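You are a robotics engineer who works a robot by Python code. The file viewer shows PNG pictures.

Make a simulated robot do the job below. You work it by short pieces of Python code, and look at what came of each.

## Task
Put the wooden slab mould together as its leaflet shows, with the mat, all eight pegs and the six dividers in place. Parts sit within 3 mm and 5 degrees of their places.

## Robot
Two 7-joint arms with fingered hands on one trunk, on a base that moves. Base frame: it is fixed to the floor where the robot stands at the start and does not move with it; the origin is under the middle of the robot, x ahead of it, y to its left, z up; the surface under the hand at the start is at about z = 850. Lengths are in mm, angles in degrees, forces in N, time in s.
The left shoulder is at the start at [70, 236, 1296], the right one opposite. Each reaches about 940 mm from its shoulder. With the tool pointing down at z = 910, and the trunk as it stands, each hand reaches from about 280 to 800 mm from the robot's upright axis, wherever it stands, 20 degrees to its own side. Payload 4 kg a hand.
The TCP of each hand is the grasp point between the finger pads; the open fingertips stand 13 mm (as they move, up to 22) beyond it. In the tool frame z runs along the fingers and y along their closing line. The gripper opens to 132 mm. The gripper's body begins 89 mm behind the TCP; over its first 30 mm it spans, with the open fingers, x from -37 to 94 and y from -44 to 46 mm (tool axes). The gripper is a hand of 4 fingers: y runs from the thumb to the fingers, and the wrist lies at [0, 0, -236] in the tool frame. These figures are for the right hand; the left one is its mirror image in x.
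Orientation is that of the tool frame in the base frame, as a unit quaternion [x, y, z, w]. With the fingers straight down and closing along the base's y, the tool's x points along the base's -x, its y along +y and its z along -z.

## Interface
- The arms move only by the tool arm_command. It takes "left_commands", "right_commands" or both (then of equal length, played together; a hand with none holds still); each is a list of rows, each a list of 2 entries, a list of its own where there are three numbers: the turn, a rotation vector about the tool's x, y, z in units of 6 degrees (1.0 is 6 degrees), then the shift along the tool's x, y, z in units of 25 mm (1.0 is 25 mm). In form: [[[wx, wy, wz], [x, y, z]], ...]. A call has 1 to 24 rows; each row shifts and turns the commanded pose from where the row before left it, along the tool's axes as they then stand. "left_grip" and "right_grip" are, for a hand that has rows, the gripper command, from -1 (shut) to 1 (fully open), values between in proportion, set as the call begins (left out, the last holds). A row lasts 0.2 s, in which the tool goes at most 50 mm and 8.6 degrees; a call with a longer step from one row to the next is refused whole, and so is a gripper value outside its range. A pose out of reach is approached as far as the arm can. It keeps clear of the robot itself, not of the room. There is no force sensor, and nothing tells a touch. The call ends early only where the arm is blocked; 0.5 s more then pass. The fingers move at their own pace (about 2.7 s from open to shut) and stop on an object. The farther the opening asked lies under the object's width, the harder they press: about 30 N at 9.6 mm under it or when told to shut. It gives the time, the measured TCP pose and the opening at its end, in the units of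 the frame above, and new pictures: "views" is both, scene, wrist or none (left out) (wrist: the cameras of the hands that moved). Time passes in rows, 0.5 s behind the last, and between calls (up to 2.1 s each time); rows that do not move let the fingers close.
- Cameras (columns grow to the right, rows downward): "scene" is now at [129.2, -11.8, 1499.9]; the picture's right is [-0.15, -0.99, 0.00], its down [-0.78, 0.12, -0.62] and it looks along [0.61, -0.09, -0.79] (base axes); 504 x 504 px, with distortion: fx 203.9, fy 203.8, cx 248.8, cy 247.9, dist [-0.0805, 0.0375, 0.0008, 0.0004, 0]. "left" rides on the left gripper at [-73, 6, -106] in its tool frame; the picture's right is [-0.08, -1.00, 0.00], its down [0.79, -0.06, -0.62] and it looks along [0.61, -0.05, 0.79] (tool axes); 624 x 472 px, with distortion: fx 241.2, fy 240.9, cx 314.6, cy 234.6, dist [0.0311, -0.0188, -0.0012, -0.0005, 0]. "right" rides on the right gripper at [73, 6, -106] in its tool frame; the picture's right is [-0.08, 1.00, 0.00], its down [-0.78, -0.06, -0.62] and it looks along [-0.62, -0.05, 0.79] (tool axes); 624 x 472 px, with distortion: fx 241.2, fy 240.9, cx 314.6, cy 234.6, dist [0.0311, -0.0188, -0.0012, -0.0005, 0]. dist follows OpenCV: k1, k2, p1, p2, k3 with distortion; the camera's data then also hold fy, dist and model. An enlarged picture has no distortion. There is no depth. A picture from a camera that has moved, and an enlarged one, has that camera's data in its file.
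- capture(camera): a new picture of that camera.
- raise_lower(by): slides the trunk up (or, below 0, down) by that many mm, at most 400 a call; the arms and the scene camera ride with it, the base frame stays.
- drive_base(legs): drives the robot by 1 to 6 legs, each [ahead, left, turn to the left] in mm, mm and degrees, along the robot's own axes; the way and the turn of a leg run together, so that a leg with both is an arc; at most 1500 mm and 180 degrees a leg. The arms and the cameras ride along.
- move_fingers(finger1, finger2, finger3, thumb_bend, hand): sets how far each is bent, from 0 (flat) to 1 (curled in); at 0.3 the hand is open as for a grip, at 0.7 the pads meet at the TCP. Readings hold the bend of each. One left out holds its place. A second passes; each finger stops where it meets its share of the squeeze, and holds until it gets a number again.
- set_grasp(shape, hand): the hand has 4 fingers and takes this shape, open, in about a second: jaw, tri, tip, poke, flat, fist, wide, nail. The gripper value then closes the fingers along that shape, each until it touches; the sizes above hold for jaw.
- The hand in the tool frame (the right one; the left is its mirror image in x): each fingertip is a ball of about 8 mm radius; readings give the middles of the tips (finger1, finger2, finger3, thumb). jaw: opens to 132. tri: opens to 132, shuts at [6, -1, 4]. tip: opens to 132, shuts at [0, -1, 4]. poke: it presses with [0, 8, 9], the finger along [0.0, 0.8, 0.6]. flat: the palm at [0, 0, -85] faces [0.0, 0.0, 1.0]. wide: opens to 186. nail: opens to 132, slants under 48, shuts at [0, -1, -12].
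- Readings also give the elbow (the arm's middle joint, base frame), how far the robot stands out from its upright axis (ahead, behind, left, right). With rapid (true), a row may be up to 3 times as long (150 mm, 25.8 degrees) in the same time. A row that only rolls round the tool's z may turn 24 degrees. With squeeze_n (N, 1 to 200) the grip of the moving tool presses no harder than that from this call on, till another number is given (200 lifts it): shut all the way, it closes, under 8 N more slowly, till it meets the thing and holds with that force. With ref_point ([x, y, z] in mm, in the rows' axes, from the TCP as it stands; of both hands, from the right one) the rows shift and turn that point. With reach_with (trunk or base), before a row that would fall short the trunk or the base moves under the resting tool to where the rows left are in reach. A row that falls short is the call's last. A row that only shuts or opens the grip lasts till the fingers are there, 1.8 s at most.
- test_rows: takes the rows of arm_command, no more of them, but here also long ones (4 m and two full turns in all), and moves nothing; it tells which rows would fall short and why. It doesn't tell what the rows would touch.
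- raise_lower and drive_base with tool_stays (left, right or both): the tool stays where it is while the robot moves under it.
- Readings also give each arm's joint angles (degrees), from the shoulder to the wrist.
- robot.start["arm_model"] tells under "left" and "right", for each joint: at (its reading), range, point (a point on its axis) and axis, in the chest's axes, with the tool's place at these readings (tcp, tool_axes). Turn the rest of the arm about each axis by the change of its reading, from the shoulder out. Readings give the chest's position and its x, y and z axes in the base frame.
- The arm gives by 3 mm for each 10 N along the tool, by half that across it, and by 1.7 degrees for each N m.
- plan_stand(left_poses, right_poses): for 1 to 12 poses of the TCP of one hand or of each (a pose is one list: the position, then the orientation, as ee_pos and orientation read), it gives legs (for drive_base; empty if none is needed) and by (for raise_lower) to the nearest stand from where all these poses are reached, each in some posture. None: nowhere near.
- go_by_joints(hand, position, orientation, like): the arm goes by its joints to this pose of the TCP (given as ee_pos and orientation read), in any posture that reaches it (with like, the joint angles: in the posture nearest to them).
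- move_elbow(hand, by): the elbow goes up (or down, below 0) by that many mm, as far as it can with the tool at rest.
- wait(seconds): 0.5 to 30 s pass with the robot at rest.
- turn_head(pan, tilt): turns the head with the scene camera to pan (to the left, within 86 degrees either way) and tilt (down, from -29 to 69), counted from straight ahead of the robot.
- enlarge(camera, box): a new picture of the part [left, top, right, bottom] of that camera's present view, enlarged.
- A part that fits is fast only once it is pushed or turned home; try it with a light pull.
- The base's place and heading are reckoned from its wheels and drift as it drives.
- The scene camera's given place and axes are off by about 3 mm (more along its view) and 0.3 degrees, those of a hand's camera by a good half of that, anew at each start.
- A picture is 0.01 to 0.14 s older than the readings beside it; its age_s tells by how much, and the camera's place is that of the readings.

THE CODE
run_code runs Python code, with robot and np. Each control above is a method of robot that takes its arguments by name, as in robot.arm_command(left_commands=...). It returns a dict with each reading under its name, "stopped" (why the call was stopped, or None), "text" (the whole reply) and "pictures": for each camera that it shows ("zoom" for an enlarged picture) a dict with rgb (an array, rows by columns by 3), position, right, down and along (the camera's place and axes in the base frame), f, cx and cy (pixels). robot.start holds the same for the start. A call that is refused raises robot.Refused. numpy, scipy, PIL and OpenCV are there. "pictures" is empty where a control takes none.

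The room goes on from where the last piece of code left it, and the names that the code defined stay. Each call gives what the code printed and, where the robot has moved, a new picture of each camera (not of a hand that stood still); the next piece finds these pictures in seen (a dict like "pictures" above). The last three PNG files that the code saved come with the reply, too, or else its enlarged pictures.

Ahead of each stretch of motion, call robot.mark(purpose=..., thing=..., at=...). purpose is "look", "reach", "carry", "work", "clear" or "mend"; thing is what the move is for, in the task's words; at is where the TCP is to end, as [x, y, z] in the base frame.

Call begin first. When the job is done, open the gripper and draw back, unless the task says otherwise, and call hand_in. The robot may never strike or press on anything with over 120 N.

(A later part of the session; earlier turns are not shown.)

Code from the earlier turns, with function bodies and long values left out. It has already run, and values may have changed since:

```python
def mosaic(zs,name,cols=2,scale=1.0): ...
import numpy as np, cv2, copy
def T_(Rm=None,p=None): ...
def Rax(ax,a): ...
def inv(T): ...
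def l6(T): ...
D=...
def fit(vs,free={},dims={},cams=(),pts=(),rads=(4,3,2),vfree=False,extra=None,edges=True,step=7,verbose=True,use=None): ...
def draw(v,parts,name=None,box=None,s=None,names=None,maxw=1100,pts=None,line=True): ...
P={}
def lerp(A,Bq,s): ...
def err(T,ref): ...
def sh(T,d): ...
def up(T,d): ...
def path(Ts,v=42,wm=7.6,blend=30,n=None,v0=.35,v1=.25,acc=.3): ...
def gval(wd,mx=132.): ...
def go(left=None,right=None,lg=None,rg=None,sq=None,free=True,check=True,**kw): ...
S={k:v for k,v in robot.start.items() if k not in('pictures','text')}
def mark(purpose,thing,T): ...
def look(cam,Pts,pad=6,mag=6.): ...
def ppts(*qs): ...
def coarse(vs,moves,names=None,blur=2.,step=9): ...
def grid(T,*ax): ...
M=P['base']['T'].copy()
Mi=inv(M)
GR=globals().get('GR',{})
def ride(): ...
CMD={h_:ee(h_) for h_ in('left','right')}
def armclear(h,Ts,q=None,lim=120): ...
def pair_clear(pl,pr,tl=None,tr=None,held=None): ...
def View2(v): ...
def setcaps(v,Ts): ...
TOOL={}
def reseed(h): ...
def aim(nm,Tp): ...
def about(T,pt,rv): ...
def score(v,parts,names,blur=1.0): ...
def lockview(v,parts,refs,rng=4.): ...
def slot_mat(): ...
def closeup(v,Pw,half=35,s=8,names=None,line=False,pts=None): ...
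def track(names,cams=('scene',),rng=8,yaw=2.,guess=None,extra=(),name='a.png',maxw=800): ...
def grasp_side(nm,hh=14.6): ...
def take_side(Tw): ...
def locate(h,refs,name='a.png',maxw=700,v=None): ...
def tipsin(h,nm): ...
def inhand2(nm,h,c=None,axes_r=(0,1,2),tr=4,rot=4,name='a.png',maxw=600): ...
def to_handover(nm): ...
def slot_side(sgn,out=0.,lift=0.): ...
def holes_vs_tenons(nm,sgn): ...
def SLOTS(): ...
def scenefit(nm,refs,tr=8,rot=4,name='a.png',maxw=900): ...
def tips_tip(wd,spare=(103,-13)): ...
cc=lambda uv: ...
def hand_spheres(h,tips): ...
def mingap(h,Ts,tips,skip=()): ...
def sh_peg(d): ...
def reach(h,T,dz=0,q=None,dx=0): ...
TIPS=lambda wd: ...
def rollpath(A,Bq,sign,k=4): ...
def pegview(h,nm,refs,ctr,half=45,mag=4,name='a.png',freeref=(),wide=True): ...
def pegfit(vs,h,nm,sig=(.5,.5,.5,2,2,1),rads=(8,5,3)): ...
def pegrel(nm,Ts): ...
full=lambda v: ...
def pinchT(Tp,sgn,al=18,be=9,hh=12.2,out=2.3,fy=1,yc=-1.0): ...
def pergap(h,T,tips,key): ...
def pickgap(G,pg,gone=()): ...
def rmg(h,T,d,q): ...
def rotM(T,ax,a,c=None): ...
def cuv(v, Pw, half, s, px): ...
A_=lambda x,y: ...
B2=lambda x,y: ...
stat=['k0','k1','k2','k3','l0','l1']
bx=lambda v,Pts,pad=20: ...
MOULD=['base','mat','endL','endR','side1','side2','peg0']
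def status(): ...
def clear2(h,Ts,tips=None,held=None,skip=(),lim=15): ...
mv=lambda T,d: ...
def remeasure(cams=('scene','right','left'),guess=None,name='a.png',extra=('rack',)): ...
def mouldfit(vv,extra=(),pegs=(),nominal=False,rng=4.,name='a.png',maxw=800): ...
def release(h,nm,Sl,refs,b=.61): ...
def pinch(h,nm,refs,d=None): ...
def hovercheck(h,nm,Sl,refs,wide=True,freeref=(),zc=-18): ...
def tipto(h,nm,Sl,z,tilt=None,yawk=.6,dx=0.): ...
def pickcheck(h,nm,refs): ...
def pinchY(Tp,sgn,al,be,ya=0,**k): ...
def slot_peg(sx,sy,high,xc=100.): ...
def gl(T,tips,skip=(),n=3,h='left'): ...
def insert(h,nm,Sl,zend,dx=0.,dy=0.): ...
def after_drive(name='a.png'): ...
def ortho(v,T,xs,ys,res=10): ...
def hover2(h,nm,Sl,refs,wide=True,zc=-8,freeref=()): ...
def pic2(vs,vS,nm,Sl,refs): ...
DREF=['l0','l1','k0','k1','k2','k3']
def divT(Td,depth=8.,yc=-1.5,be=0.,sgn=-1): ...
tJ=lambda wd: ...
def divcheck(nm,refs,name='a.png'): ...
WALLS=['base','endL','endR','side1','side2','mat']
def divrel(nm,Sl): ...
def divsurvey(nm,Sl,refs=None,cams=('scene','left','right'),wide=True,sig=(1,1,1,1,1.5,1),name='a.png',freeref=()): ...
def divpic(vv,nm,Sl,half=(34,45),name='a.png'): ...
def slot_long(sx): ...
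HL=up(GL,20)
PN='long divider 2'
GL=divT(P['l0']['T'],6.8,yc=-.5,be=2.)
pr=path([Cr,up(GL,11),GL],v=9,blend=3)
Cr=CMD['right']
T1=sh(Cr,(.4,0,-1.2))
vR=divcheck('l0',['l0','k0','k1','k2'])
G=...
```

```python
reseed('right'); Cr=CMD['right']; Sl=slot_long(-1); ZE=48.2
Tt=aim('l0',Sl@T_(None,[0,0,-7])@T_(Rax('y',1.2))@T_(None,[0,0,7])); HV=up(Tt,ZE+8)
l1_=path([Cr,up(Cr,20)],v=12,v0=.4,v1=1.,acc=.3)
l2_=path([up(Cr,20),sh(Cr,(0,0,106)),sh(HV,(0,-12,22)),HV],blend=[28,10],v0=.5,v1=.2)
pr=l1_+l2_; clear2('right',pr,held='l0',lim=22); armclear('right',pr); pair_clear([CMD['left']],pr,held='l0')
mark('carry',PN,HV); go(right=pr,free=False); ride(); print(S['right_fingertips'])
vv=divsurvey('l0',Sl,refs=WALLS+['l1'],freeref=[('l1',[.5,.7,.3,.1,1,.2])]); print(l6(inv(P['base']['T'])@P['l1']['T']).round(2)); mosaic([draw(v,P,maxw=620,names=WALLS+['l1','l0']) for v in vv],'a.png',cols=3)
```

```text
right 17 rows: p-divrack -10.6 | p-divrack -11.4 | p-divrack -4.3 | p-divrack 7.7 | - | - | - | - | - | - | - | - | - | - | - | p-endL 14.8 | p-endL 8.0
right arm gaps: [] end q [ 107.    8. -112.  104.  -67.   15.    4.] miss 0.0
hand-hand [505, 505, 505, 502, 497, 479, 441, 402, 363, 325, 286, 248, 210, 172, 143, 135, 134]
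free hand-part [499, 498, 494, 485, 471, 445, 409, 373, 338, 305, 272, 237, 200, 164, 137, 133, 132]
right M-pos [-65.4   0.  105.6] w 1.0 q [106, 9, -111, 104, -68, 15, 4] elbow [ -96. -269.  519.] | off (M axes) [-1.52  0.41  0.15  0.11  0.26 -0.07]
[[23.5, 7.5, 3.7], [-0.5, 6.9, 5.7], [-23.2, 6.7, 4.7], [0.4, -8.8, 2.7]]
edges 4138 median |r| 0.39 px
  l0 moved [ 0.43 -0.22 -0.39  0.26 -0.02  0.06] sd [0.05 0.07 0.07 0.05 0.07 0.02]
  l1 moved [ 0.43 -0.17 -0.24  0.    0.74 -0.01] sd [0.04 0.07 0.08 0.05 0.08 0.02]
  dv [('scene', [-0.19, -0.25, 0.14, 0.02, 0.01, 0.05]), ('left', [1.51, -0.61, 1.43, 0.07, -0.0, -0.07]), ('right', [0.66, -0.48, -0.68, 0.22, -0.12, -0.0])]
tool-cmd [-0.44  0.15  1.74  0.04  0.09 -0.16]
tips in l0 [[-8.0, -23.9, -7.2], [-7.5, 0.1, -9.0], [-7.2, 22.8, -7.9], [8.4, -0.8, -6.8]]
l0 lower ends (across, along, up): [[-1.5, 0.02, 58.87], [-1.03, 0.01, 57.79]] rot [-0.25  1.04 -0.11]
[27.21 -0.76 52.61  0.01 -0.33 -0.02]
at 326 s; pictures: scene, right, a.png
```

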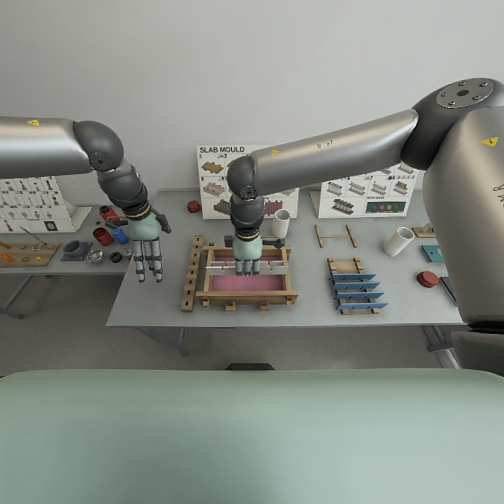

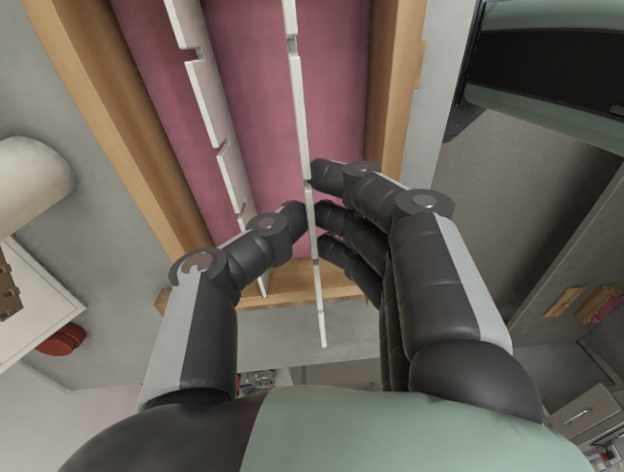

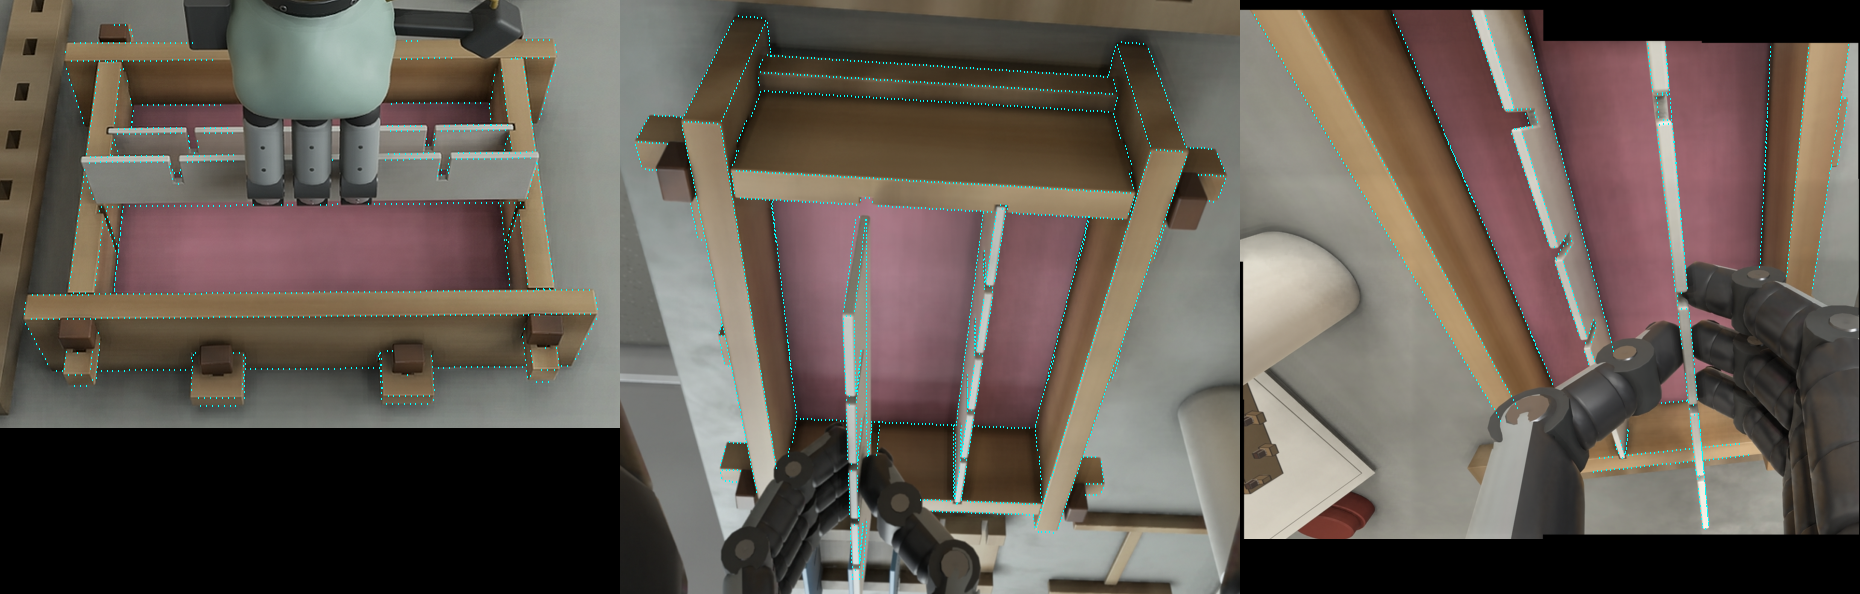

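```python
Sl=slot_long(-1)@T_(None,[0,-.3,0]); reseed('right'); T1=up(aim('l0',Sl),ZE+2.6); pr=path([CMD['right'],T1],v=5,wm=1.2,n=3); go(right=pr,free=False)
LREF=WALLS+['l1']; vv=divsurvey('l0',Sl,refs=LREF,wide=False); divpic(vv,'l0',Sl)
```

```text
right M-pos [-63.2  -2.2  98.3] w 1.0 q [105, 9, -112, 104, -67, 13, 4] elbow [ -95. -272.  515.] | off (M axes) [ 0.59 -1.45 -1.36 -0.14 -0.02  0.38]
edges 4087 median |r| 0.43 px
  l0 moved [ 0.08  0.41 -0.55 -0.07 -1.09 -0.01] sd [0.03 0.05 0.06 0.05 0.13 0.02]
  dv [('scene', [0.05, 0.08, 0.29, 0.03, 0.0, 0.06]), ('left', [1.56, -0.58, 1.37, 0.07, -0.0, -0.06]), ('right', [-0.44, -1.17, -1.64, 0.02, -0.08, 0.11])]
tool-cmd [ 0.47 -2.12 -0.4  -0.32  0.02  0.25]
tips in l0 [[-8.1, -24.2, -6.4], [-7.6, -0.2, -8.3], [-7.3, 22.5, -7.2], [8.3, -1.1, -6.4]]
l0 lower ends (across, along, up): [[1.97, -2.06, 50.58], [0.86, -2.07, 49.09]] rot [-0.34 -1.14  0.26]
at 327 s; pictures: scene, right, a.png
```

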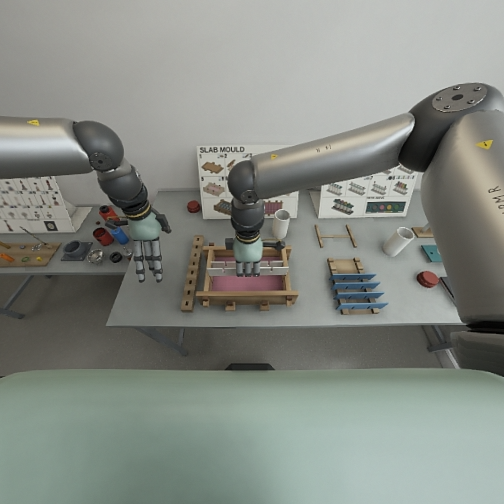

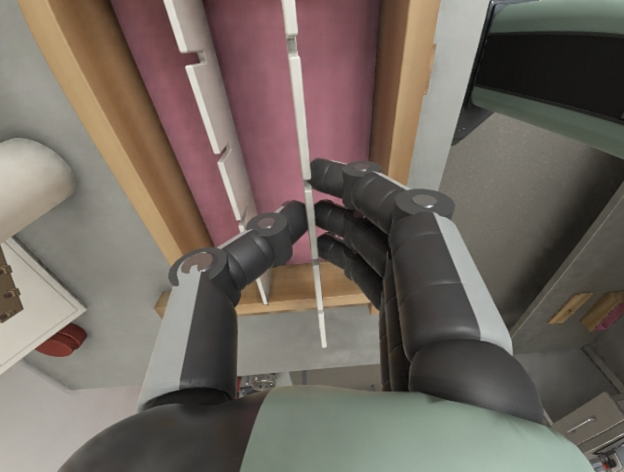

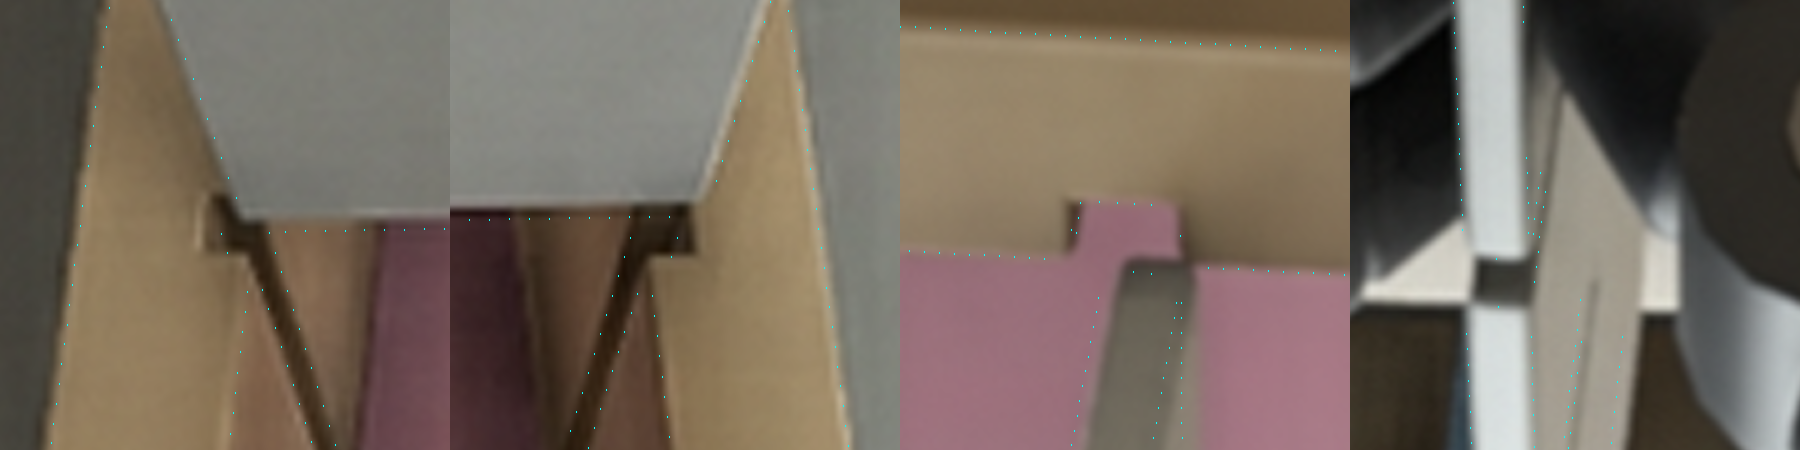

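```python
def refit(vv,nm,Sl,refs,rx=3.):
    best=None; T0=P[nm]['T'].copy()
    for ro in np.arange(-rx,rx+.1,1.):
        P[nm]['T']=T0@T_(None,[0,0,-5])@T_(Rax('y',ro))@T_(None,[0,0,5])
        fit([(v,P) for v in vv],[(P[nm],[1,1,1,1,1.5,1])],rads=(4,3,2),use=[nm],verbose=False,step=10); sc=sum(score(v,P,[nm]) for v in vv)
        if best is None or sc>best[0]: best=(sc,P[nm]['T'].copy())
        print(ro,round(sc),l6(inv(Sl)@P[nm]['T']).round(2))
    P[nm]['T']=best[1]
    if nm in GR: GR[nm]=('right',inv(TOOL['right'])@P[nm]['T'])
    divrel(nm,Sl)
refit(vv,'l0',Sl,LREF); divpic(vv,'l0',Sl)
```

```text
-3.0 5225 [ 0.46 -1.75 49.8  -0.37 -2.42  0.28]
-2.0 5237 [ 0.45 -1.75 49.81 -0.36 -2.42  0.28]
-1.0 5036 [ 0.45 -1.76 49.81 -0.36 -2.3   0.27]
0.0 5037 [ 0.45 -1.76 49.81 -0.36 -2.3   0.27]
1.0 4723 [ 0.47 -1.76 49.83 -0.35 -1.98  0.27]
2.0 3912 [ 0.55 -1.75 49.8  -0.36  0.09  0.3 ]
3.0 4007 [ 0.55 -1.79 49.79 -0.37  0.14  0.29]
l0 lower ends (across, along, up): [[3.06, -2.04, 50.64], [1.9, -2.05, 49.08]] rot [-0.36 -2.42  0.28]
at 327 s; pictures: a.png
```

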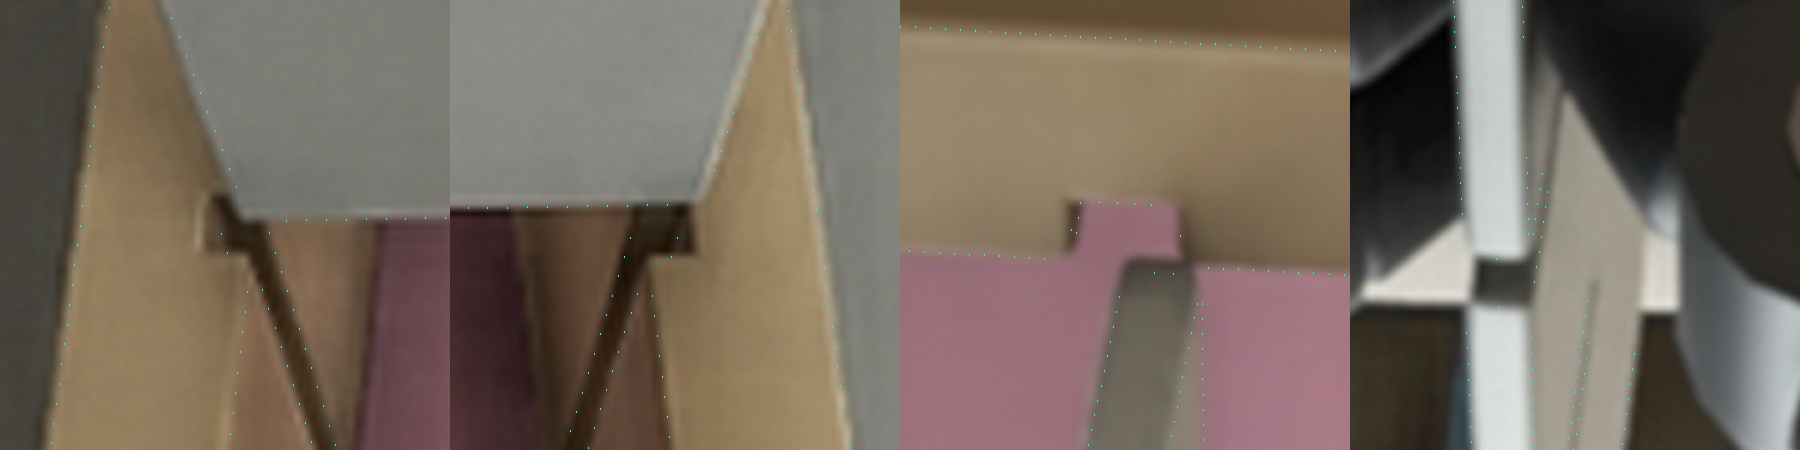

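```python
reseed('right'); T1=up(aim('l0',Sl),ZE+2.4); pr=path([CMD['right'],T1],v=5,wm=1.2,n=3); clear2('right',pr,held='l0'); go(right=pr,free=False)
vv=divsurvey('l0',Sl,refs=LREF,wide=False); refit(vv,'l0',Sl,LREF,rx=1.); divpic(vv,'l0',Sl)
```

```text
right 5 rows: p-endR 1.0 | p-endR 1.3 | p-endR 1.6 | p-endR 2.1 | p-endR 2.4
right M-pos [-65.1  -0.   99.2] w 1.0 q [105, 9, -112, 103, -67, 15, 3] elbow [ -96. -270.  513.] | off (M axes) [-1.14  1.1  -0.85  0.02 -0.24  0.32]
edges 4370 median |r| 0.41 px
  l0 moved [ 0.2   0.08 -0.02 -0.01  0.07 -0.02] sd [0.03 0.05 0.06 0.05 0.06 0.02]
  dv [('scene', [-0.03, -0.03, 0.18, 0.03, -0.0, 0.05]), ('left', [1.64, -0.51, 1.43, 0.08, -0.01, -0.08]), ('right', [0.6, 0.07, -1.67, 0.06, -0.15, -0.03])]
tool-cmd [-0.79 -0.22  0.86 -0.02 -0.29  0.23]
tips in l0 [[-8.4, -24.2, -6.2], [-7.9, -0.2, -8.1], [-7.6, 22.5, -7.0], [8.0, -1.2, -6.6]]
l0 lower ends (across, along, up): [[0.07, -0.23, 51.41], [-0.95, -0.23, 51.51]] rot [ 0.02 -0.23  0.24]
-1.0 4968 [-0.61 -0.18 51.48  0.04 -0.19  0.24]
0.0 4971 [-0.61 -0.19 51.48  0.04 -0.19  0.24]
1.0 4975 [-0.61 -0.21 51.47  0.04 -0.19  0.24]
l0 lower ends (across, along, up): [[0.07, -0.18, 51.39], [-0.96, -0.18, 51.55]] rot [ 0.04 -0.19  0.24]
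at 329 s; pictures: scene, a.png
```

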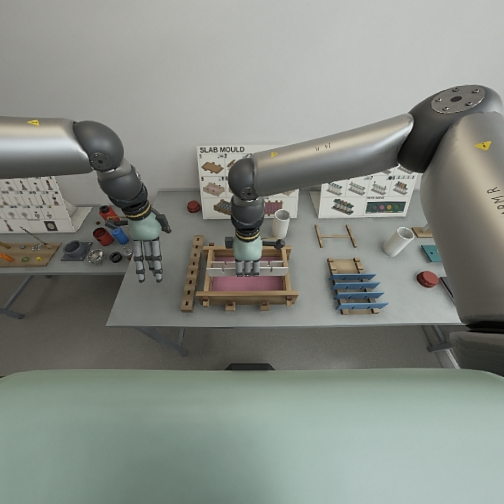

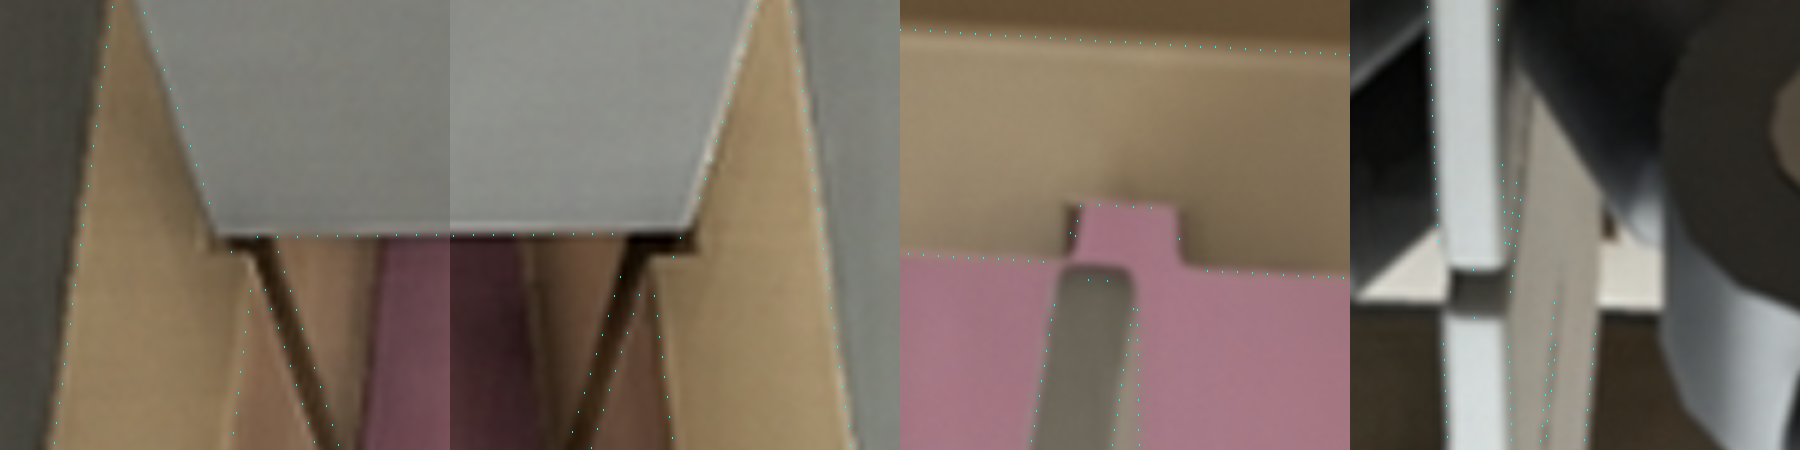

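```python
import inspect
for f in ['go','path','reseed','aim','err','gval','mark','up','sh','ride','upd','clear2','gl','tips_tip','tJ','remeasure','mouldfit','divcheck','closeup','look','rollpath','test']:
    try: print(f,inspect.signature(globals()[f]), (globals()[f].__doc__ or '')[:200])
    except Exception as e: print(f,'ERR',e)
print(D)
print({k:(P[k]['kind']) for k in P})
print(S.keys())
print('CMD-TOOL',err(TOOL['right'],CMD['right']))
print(l6(Mi@TOOL['right']).round(2), l6(Mi@CMD['right']).round(2))
print(l6(inv(Sl)@P['l0']['T']).round(2))
import dis
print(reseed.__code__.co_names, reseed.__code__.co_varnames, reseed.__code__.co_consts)
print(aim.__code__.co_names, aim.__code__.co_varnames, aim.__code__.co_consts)
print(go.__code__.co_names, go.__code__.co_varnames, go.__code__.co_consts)
```

```text
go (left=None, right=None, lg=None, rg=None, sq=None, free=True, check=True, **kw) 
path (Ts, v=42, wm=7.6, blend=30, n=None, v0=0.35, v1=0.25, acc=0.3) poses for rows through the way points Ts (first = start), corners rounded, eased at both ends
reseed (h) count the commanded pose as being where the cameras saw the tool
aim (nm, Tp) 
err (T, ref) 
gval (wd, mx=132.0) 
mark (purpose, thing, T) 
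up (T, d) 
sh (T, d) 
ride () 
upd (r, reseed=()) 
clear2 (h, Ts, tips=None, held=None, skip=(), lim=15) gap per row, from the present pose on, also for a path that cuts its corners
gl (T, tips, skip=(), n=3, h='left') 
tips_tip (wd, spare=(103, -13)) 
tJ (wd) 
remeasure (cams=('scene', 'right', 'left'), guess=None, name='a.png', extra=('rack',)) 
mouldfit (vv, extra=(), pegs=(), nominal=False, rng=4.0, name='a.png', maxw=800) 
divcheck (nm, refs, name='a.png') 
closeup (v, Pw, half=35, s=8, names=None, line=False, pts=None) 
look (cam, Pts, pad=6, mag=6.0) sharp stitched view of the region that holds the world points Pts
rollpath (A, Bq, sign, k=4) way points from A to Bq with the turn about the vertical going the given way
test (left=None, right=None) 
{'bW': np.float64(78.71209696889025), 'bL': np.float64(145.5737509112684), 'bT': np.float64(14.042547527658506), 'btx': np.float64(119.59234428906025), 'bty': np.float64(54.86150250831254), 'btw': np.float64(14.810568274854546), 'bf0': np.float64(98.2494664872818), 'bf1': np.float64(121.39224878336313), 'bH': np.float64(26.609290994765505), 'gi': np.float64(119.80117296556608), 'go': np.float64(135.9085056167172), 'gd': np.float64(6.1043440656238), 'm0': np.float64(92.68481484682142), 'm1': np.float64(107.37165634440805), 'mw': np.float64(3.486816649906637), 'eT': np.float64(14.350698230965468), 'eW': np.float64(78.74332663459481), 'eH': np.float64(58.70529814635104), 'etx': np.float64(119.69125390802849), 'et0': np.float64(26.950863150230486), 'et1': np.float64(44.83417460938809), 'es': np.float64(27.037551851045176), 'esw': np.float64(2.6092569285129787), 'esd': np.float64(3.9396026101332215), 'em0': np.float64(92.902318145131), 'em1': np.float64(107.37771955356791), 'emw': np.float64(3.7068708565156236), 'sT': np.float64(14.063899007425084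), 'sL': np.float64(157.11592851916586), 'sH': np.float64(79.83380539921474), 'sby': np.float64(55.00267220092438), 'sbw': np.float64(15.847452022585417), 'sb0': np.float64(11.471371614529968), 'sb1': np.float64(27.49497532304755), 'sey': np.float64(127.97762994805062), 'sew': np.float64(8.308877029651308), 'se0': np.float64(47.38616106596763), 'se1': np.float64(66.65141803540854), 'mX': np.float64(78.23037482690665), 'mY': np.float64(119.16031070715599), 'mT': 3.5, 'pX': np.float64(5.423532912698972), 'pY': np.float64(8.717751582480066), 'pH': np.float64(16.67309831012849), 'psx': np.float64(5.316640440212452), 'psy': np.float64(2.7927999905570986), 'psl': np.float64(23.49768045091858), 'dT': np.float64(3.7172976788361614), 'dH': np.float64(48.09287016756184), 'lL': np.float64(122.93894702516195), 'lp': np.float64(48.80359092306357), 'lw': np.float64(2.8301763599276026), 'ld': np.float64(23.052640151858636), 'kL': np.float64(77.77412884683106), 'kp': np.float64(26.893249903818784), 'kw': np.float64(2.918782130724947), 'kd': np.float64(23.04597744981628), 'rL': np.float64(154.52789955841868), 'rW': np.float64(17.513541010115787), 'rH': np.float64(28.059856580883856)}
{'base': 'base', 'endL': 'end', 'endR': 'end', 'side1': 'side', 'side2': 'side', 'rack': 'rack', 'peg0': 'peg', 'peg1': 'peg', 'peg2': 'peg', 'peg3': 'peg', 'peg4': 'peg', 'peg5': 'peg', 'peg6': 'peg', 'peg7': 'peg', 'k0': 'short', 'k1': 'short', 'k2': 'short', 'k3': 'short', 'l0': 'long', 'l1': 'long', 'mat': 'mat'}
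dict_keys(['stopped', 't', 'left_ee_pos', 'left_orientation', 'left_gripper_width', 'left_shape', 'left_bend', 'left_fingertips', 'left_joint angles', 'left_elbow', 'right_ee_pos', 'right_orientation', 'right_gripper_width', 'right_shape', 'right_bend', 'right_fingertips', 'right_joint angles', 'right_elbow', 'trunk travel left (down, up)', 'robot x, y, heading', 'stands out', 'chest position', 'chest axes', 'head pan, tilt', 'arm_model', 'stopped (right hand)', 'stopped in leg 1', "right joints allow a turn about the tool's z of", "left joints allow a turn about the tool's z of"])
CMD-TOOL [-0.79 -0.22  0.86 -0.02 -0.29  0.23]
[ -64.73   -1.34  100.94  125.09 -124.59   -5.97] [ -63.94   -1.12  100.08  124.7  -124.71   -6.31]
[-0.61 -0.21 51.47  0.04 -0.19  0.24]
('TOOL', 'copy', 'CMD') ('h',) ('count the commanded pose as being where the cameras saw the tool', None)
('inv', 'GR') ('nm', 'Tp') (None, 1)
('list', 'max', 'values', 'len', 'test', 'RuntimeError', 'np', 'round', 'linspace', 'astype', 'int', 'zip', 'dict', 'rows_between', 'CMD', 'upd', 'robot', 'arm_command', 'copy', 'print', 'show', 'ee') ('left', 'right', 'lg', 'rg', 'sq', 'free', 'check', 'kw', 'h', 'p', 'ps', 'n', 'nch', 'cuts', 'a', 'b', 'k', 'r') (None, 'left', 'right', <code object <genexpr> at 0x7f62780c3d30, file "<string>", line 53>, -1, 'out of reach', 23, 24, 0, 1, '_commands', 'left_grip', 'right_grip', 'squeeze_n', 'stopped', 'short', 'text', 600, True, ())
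at 329 s; pictures: none, as the robot has not moved
```

```python
des=Sl@T_(None,[0,0,50.3])
dl=des@inv(P['l0']['T'])
C=dl@CMD['right']
print(err(C,CMD['right']).round(2))
mark('carry',PN,C)
go(right=[lerp(CMD['right'],C,.6),C])
vv=divsurvey('l0',Sl,refs=LREF,wide=False)
refit(vv,'l0',Sl,LREF,rx=2)
divpic(vv,'l0',Sl)
```

```text
[ 0.6   0.21 -1.17 -0.04  0.19 -0.24]
right M-pos [-63.8   0.3  97.2] w 1.0 q [105, 9, -112, 103, -67, 15, 3] elbow [ -97. -270.  513.] | off (M axes) [-0.48  1.23 -1.68  0.69 -0.37  0.12]
edges 4363 median |r| 0.39 px
  l0 moved [-0.09 -0.29  0.43  0.08 -0.03  0.04] sd [0.03 0.05 0.06 0.05 0.06 0.02]
  dv [('scene', [-0.19, -0.31, 0.16, 0.01, 0.01, 0.03]), ('left', [1.59, -0.72, 1.42, 0.06, -0.01, -0.07]), ('right', [0.51, -0.45, -1.08, 0.11, -0.22, -0.0])]
tool-cmd [-0.42 -0.84  2.08 -0.31 -0.09 -0.15]
tips in l0 [[-8.4, -24.2, -6.7], [-7.9, -0.1, -8.6], [-7.6, 22.6, -7.5], [8.0, -1.1, -7.0]]
l0 lower ends (across, along, up): [[-0.54, 0.8, 49.4], [0.54, 0.79, 51.15]] rot [ 0.41 -0.18 -0.25]
-2.0 4991 [-0.15  0.45 50.28  0.41 -0.17 -0.25]
-1.0 5011 [-0.14  0.45 50.27  0.42 -0.15 -0.25]
0.0 5012 [-0.14  0.45 50.27  0.42 -0.15 -0.25]
1.0 5000 [-0.15  0.45 50.28  0.41 -0.17 -0.25]
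2.0 4198 [-0.19  0.44 50.31  0.39  0.13 -0.29]
l0 lower ends (across, along, up): [[-0.54, 0.8, 49.37], [0.52, 0.79, 51.17]] rot [ 0.42 -0.15 -0.25]
at 329 s; pictures: scene, a.png
```

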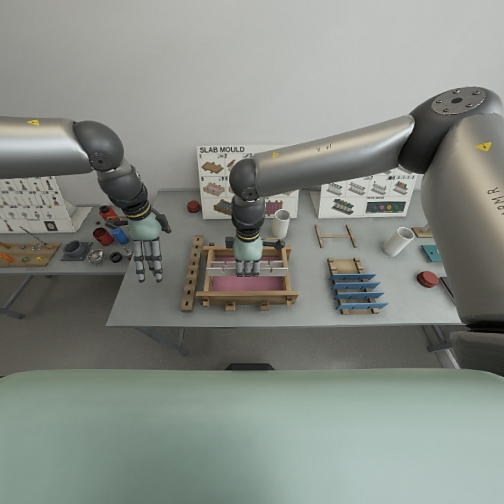

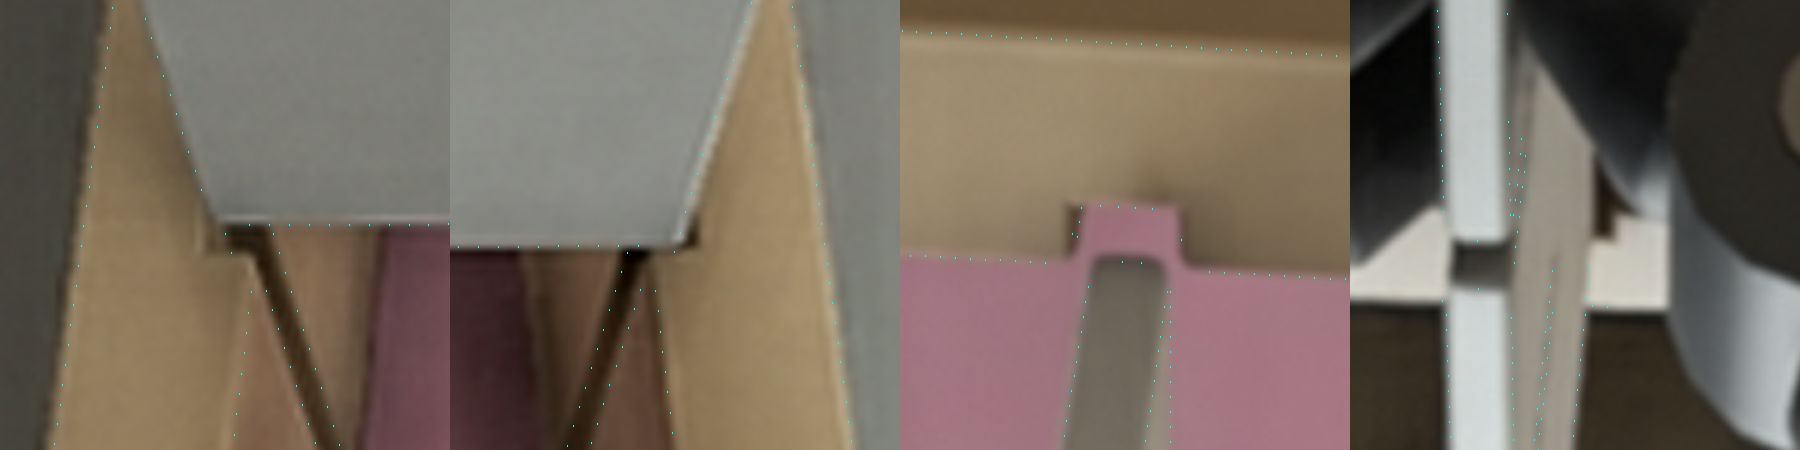

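```python
C=rotM(mv(CMD['right'],M[:3,:3]@np.array([0,-.5,0])),'z',.12)
C1=up(C,-.5); C2=up(C,-5.5)
mark('carry',PN,C2)
go(right=[C1,lerp(C1,C2,.5),C2])
vv=divsurvey('l0',Sl,refs=LREF,wide=False)
refit(vv,'l0',Sl,LREF,rx=2)
divpic(vv,'l0',Sl)
```

```text
right M-pos [-62.9   0.1  92.5] w 1.0 q [104, 9, -112, 103, -67, 14, 3] elbow [ -96. -273.  507.] | off (M axes) [ 0.96  0.27  0.8  -0.   -0.   -0.12]
edges 4330 median |r| 0.40 px
  l0 moved [-0.06  0.25 -0.38 -0.09 -0.04  0.07] sd [0.03 0.05 0.06 0.05 0.06 0.02]
  dv [('scene', [-0.01, -0.03, 0.34, 0.03, 0.0, 0.05]), ('left', [1.65, -0.5, 1.43, 0.08, -0.01, -0.08]), ('right', [1.1, -1.99, -1.42, 0.05, -0.09, 0.1])]
tool-cmd [-0.94 -1.38  1.84 -0.24 -0.03 -0.12]
tips in l0 [[-8.4, -24.3, -6.3], [-7.9, -0.3, -8.2], [-7.5, 22.4, -7.1], [8.0, -1.2, -6.7]]
l0 lower ends (across, along, up): [[0.07, 0.22, 44.02], [0.6, 0.21, 45.96]] rot [ 0.45 -0.14 -0.12]
-2.0 5068 [ 0.13 -0.07 45.03  0.45 -0.28 -0.18]
-1.0 4950 [ 0.24 -0.07 45.02  0.46 -0.11 -0.12]
0.0 4953 [ 0.23 -0.07 45.02  0.46 -0.11 -0.12]
1.0 4943 [ 0.23 -0.07 45.02  0.46 -0.11 -0.12]
2.0 4474 [ 0.22 -0.08 45.03  0.46  0.1  -0.14]
l0 lower ends (across, along, up): [[-0.02, 0.31, 44.08], [0.74, 0.3, 45.99]] rot [ 0.45 -0.28 -0.18]
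at 330 s; pictures: scene, right, a.png
```

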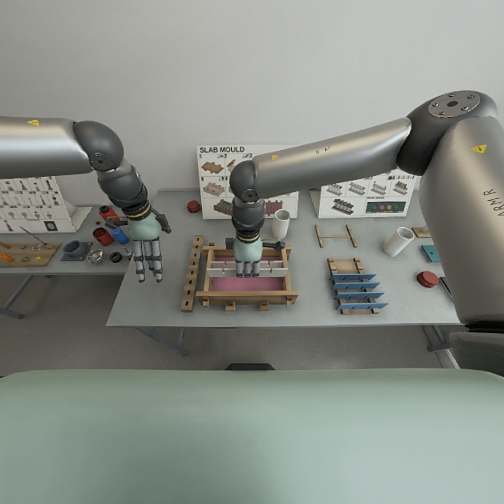

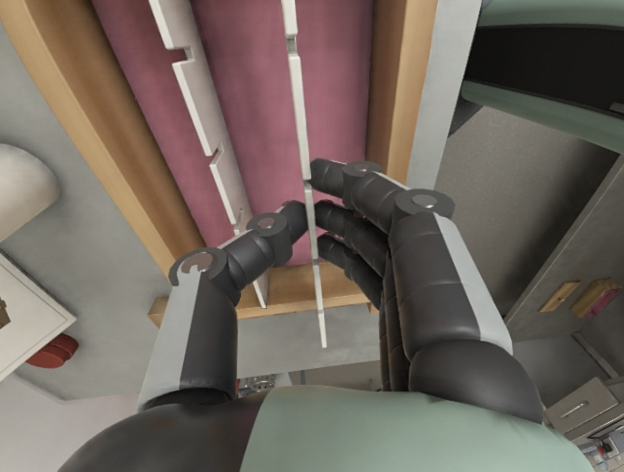

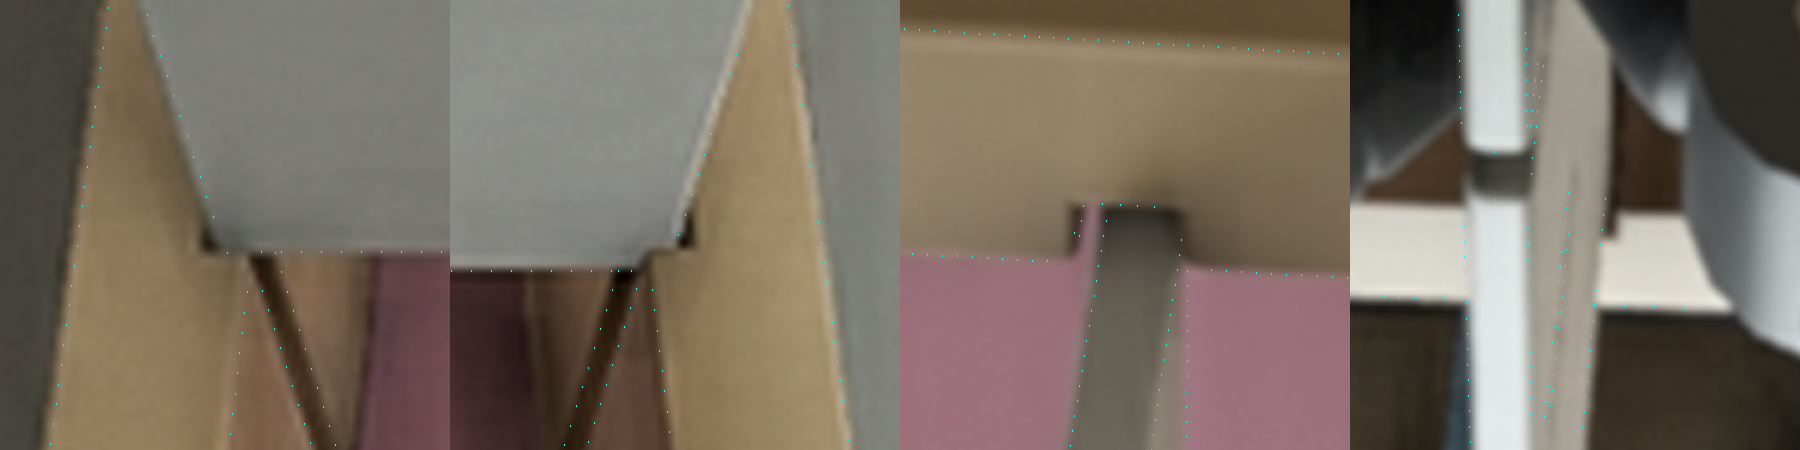

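```python
des=Sl@T_(None,[0,-.2,0.3])
dl=des@inv(P['l0']['T']); C=dl@CMD['right']
print(err(C,CMD['right']).round(2))
rows=path([CMD['right'],C],v=10)
print(len(rows)); print(clear2('right',rows,tips=tJ(1),skip=('l0',),lim=15))
mark('carry',PN,C)
go(right=rows)
vv=divsurvey('l0',Sl,refs=LREF,wide=False)
refit(vv,'l0',Sl,LREF,rx=2)
divpic(vv,'l0',Sl)
```

```text
[ -0.14  -0.18 -44.74  -0.45   0.27   0.18]
7
right 7 rows: - | - | - | - | - | - | -
None
right M-pos [-64.7  -0.8  47.9] w 1.3 q [99, 7, -115, 99, -65, 11, 0] elbow [ -89. -262.  477.] | off (M axes) [-1.72 -0.68  0.14 -0.25  0.47  0.34]
edges 4081 median |r| 0.49 px
  l0 moved [ 0.05  0.1  -0.03  0.34 -0.24 -0.3 ] sd [0.03 0.04 0.07 0.05 0.09 0.02]
  dv [('scene', [-0.12, -0.01, 0.68, 0.03, -0.0, 0.03]), ('left', [1.17, -0.38, 1.35, 0.12, 0.07, -0.09]), ('right', [-0.65, -0.94, -2.37, 0.0, -0.1, 0.09])]
tool-cmd [ 0.87 -1.56  1.51 -0.2  -0.05 -0.16]
tips in l0 [[-8.2, -24.5, -6.1], [-7.9, -0.5, -8.2], [-7.6, 22.2, -7.2], [8.0, -1.4, -6.7]]
l0 lower ends (across, along, up): [[0.06, -0.87, -0.31], [-0.14, -0.87, 0.41]] rot [0.17 0.26 0.05]
-2.0 3809 [-0.1  -0.89  0.14  0.04 -1.4  -0.19]
-1.0 3634 [ 0.06 -0.92  0.13  0.09 -0.5  -0.07]
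0.0 4069 [ 0.03 -0.97  0.15  0.09 -0.02 -0.08]
1.0 3883 [ 0.04 -1.    0.13  0.1   0.07 -0.06]
2.0 3090 [ 0.12 -0.97  0.09  0.11  0.86 -0.03]
l0 lower ends (across, along, up): [[-0.13, -0.9, -0.04], [0.23, -0.9, 0.33]] rot [ 0.09 -0.02 -0.08]
at 332 s; pictures: scene, right, a.png
```

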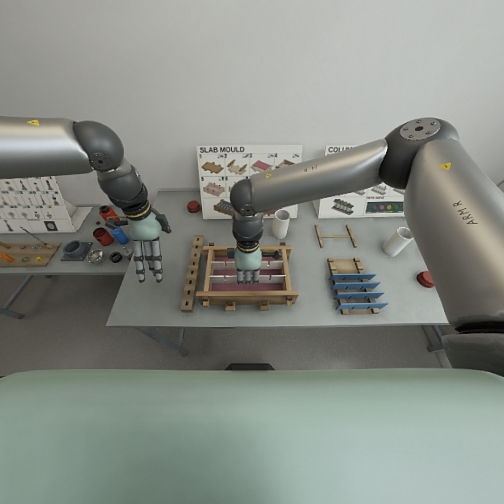

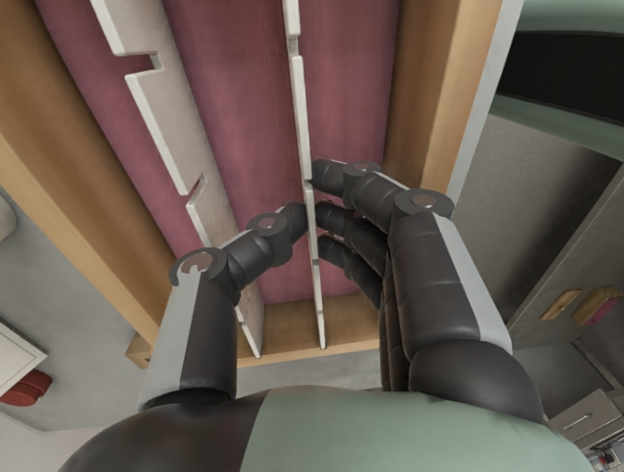

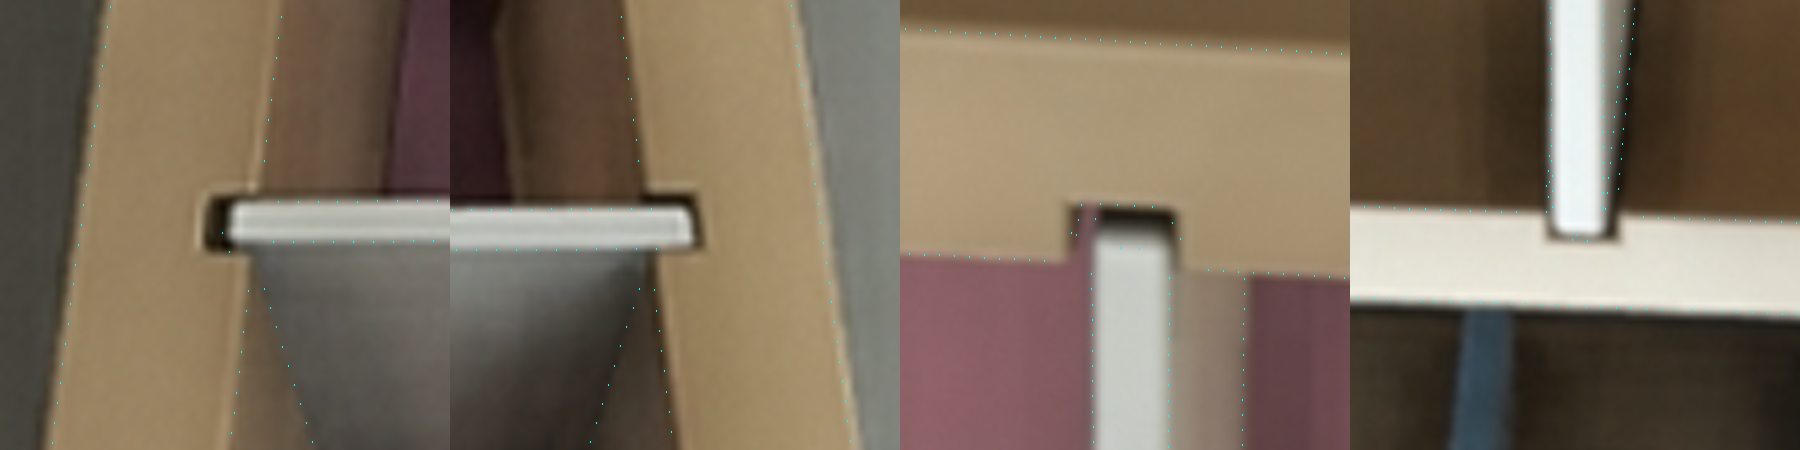

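```python
C=CMD['right'].copy()
U=up(C,62)
mark('clear',PN,U)
go(right=[C,C],rg=gval(10))
del GR['l0']; MOULD.append('l0')
if 'l0' in DREF: DREF.remove('l0')
print(type(stat),stat)
if 'l0' in stat: stat.remove('l0')
rows=path([C,U],v=22)
go(right=rows)
print(DREF,MOULD)
```

```text
right M-pos [-64.8  -1.   47.6] w 10.4 q [99, 7, -115, 99, -65, 11, 0] elbow [ -89. -262.  477.] | off (M axes) [-0.06 -0.22 -0.3   0.    0.    0.  ]
<class 'list'> ['k0', 'k1', 'k2', 'k3', 'l0']
right M-pos [-64.8  -2.  110.4] w 9.8 q [106, 9, -111, 102, -68, 17, 2] elbow [ -96. -271.  521.] | off (M axes) [-0.09 -1.23  0.5   0.    0.    0.  ]
['k0', 'k1', 'k2', 'k3'] ['base', 'mat', 'endL', 'endR', 'side1', 'side2', 'peg0', 'peg2', 'peg7', 'peg6', 'peg5', 'peg1', 'peg4', 'peg3', 'l1', 'l0']
at 335 s; pictures: scene, right
```

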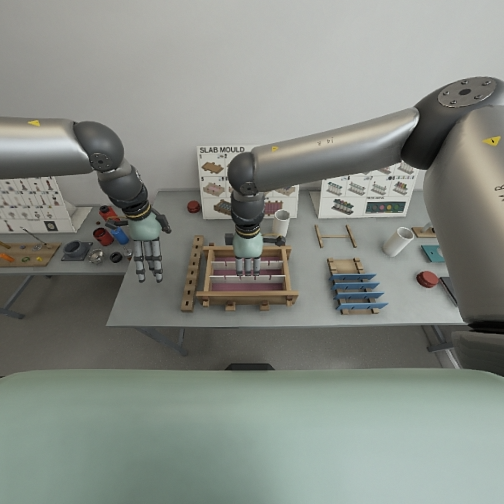

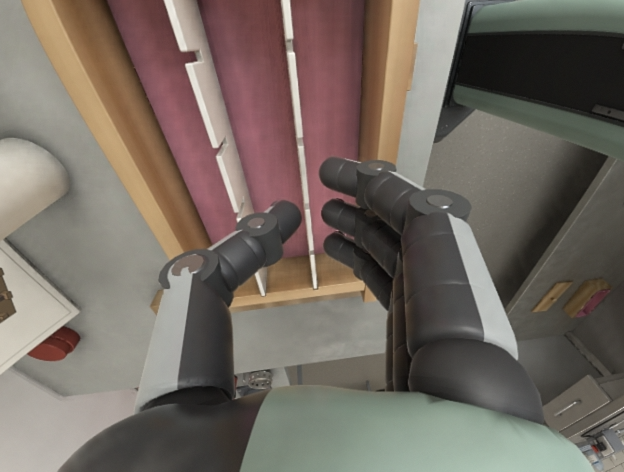

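```python
KS=['k0','k1','k2','k3']
for k in KS: print(k,l6(Mi@P[k]['T']).round(2))
vv=remeasure(('scene','left','right'))
mouldfit(vv,rng=0,name=None)
fit([(v,P) for v in vv],[(P[k],[.5,1,.1,.1,.5,.3]) for k in ('l0','l1')],rads=(4,3,2),vfree=True,use=MOULD,verbose=True)
for k in ('l0','l1'): print(k,l6(inv(P['base']['T'])@P[k]['T']).round(2))
vK=look('scene',ppts(*KS),pad=30,mag=6); View2(vK); setcaps(vK,{}); vK['dv']=vv[0]['dv'].copy()
fit([(vK,P)],[(P[k],[.5,.7,.1,.05,.7,.2]) for k in KS],rads=(4,3,2),use=KS)
for k in KS: print(k,l6(Mi@P[k]['T']).round(2))
mosaic([draw(vK,P,maxw=900,names=KS),draw(vv[1],P,maxw=900,names=MOULD)],'a.png',cols=2)
```

```text
k0 [-152.05 -370.2    26.82    0.02    0.01   -0.02]
k1 [-116.18 -370.16   26.97    0.04   -0.06    0.  ]
k2 [ -80.28 -370.17   27.03    0.04   -0.14    0.03]
k3 [ -47.63 -370.19   26.7     0.09   -3.93   -0.12]
left [ 1.65 -0.73  1.18  0.05  0.01 -0.09]
right [-0.56 -1.35 -0.6  -0.04  0.06 -0.04]
base [-36.67   0.09  -0.01  -0.01  -0.01   0.1 ]
  endL [ 0.2  -0.34  0.08  0.4   0.12 -0.13]
  endR [ 0.21 -0.01  0.12  0.53  0.07 -0.09]
  mat [-0.   -0.08  0.    0.    0.   -0.18]
  side2 [ 0.76 -0.19 -0.11  0.03 -0.   -0.15]
  side1 [-0.22  0.13 -0.15  0.13 -0.37  0.02]
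edges 3584 median |r| 0.36 px
  l0 moved [-0.09 -0.06  0.06 -0.02 -0.31 -0.02] sd [0.04 0.09 0.08 0.07 0.09 0.03]
  l1 moved [ 0.    0.2  -0.    0.01  0.11  0.03] sd [0.05 0.09 0.08 0.07 0.1  0.03]
l0 [-26.93  -1.43  52.8    0.07  -0.33  -0.15]
l1 [27.29 -0.51 52.61  0.03 -0.22  0.04]
edges 504 median |r| 0.15 px
  k0 moved [-0.18  0.06 -0.   -0.   -0.15  0.02] sd [0.12 0.21 0.1  0.05 0.2  0.07]
  k1 moved [-0.17  0.01 -0.   -0.   -0.14  0.02] sd [0.13 0.21 0.1  0.05 0.22 0.08]
  k2 moved [-0.2   0.04 -0.   -0.   -0.17  0.  ] sd [0.14 0.2  0.1  0.05 0.23 0.09]
  k3 moved [ 0.11 -0.16  0.   -0.   -0.25  0.12] sd [0.14 0.22 0.1  0.05 0.24 0.09]
k0 [-152.23 -370.14   26.82    0.01   -0.14   -0.  ]
k1 [-116.35 -370.16   26.97    0.04   -0.2     0.02]
k2 [ -80.48 -370.12   27.02    0.04   -0.3     0.03]
k3 [ -47.52 -370.35   26.71    0.08   -4.17    0.  ]
at 335 s; pictures: a.png
```

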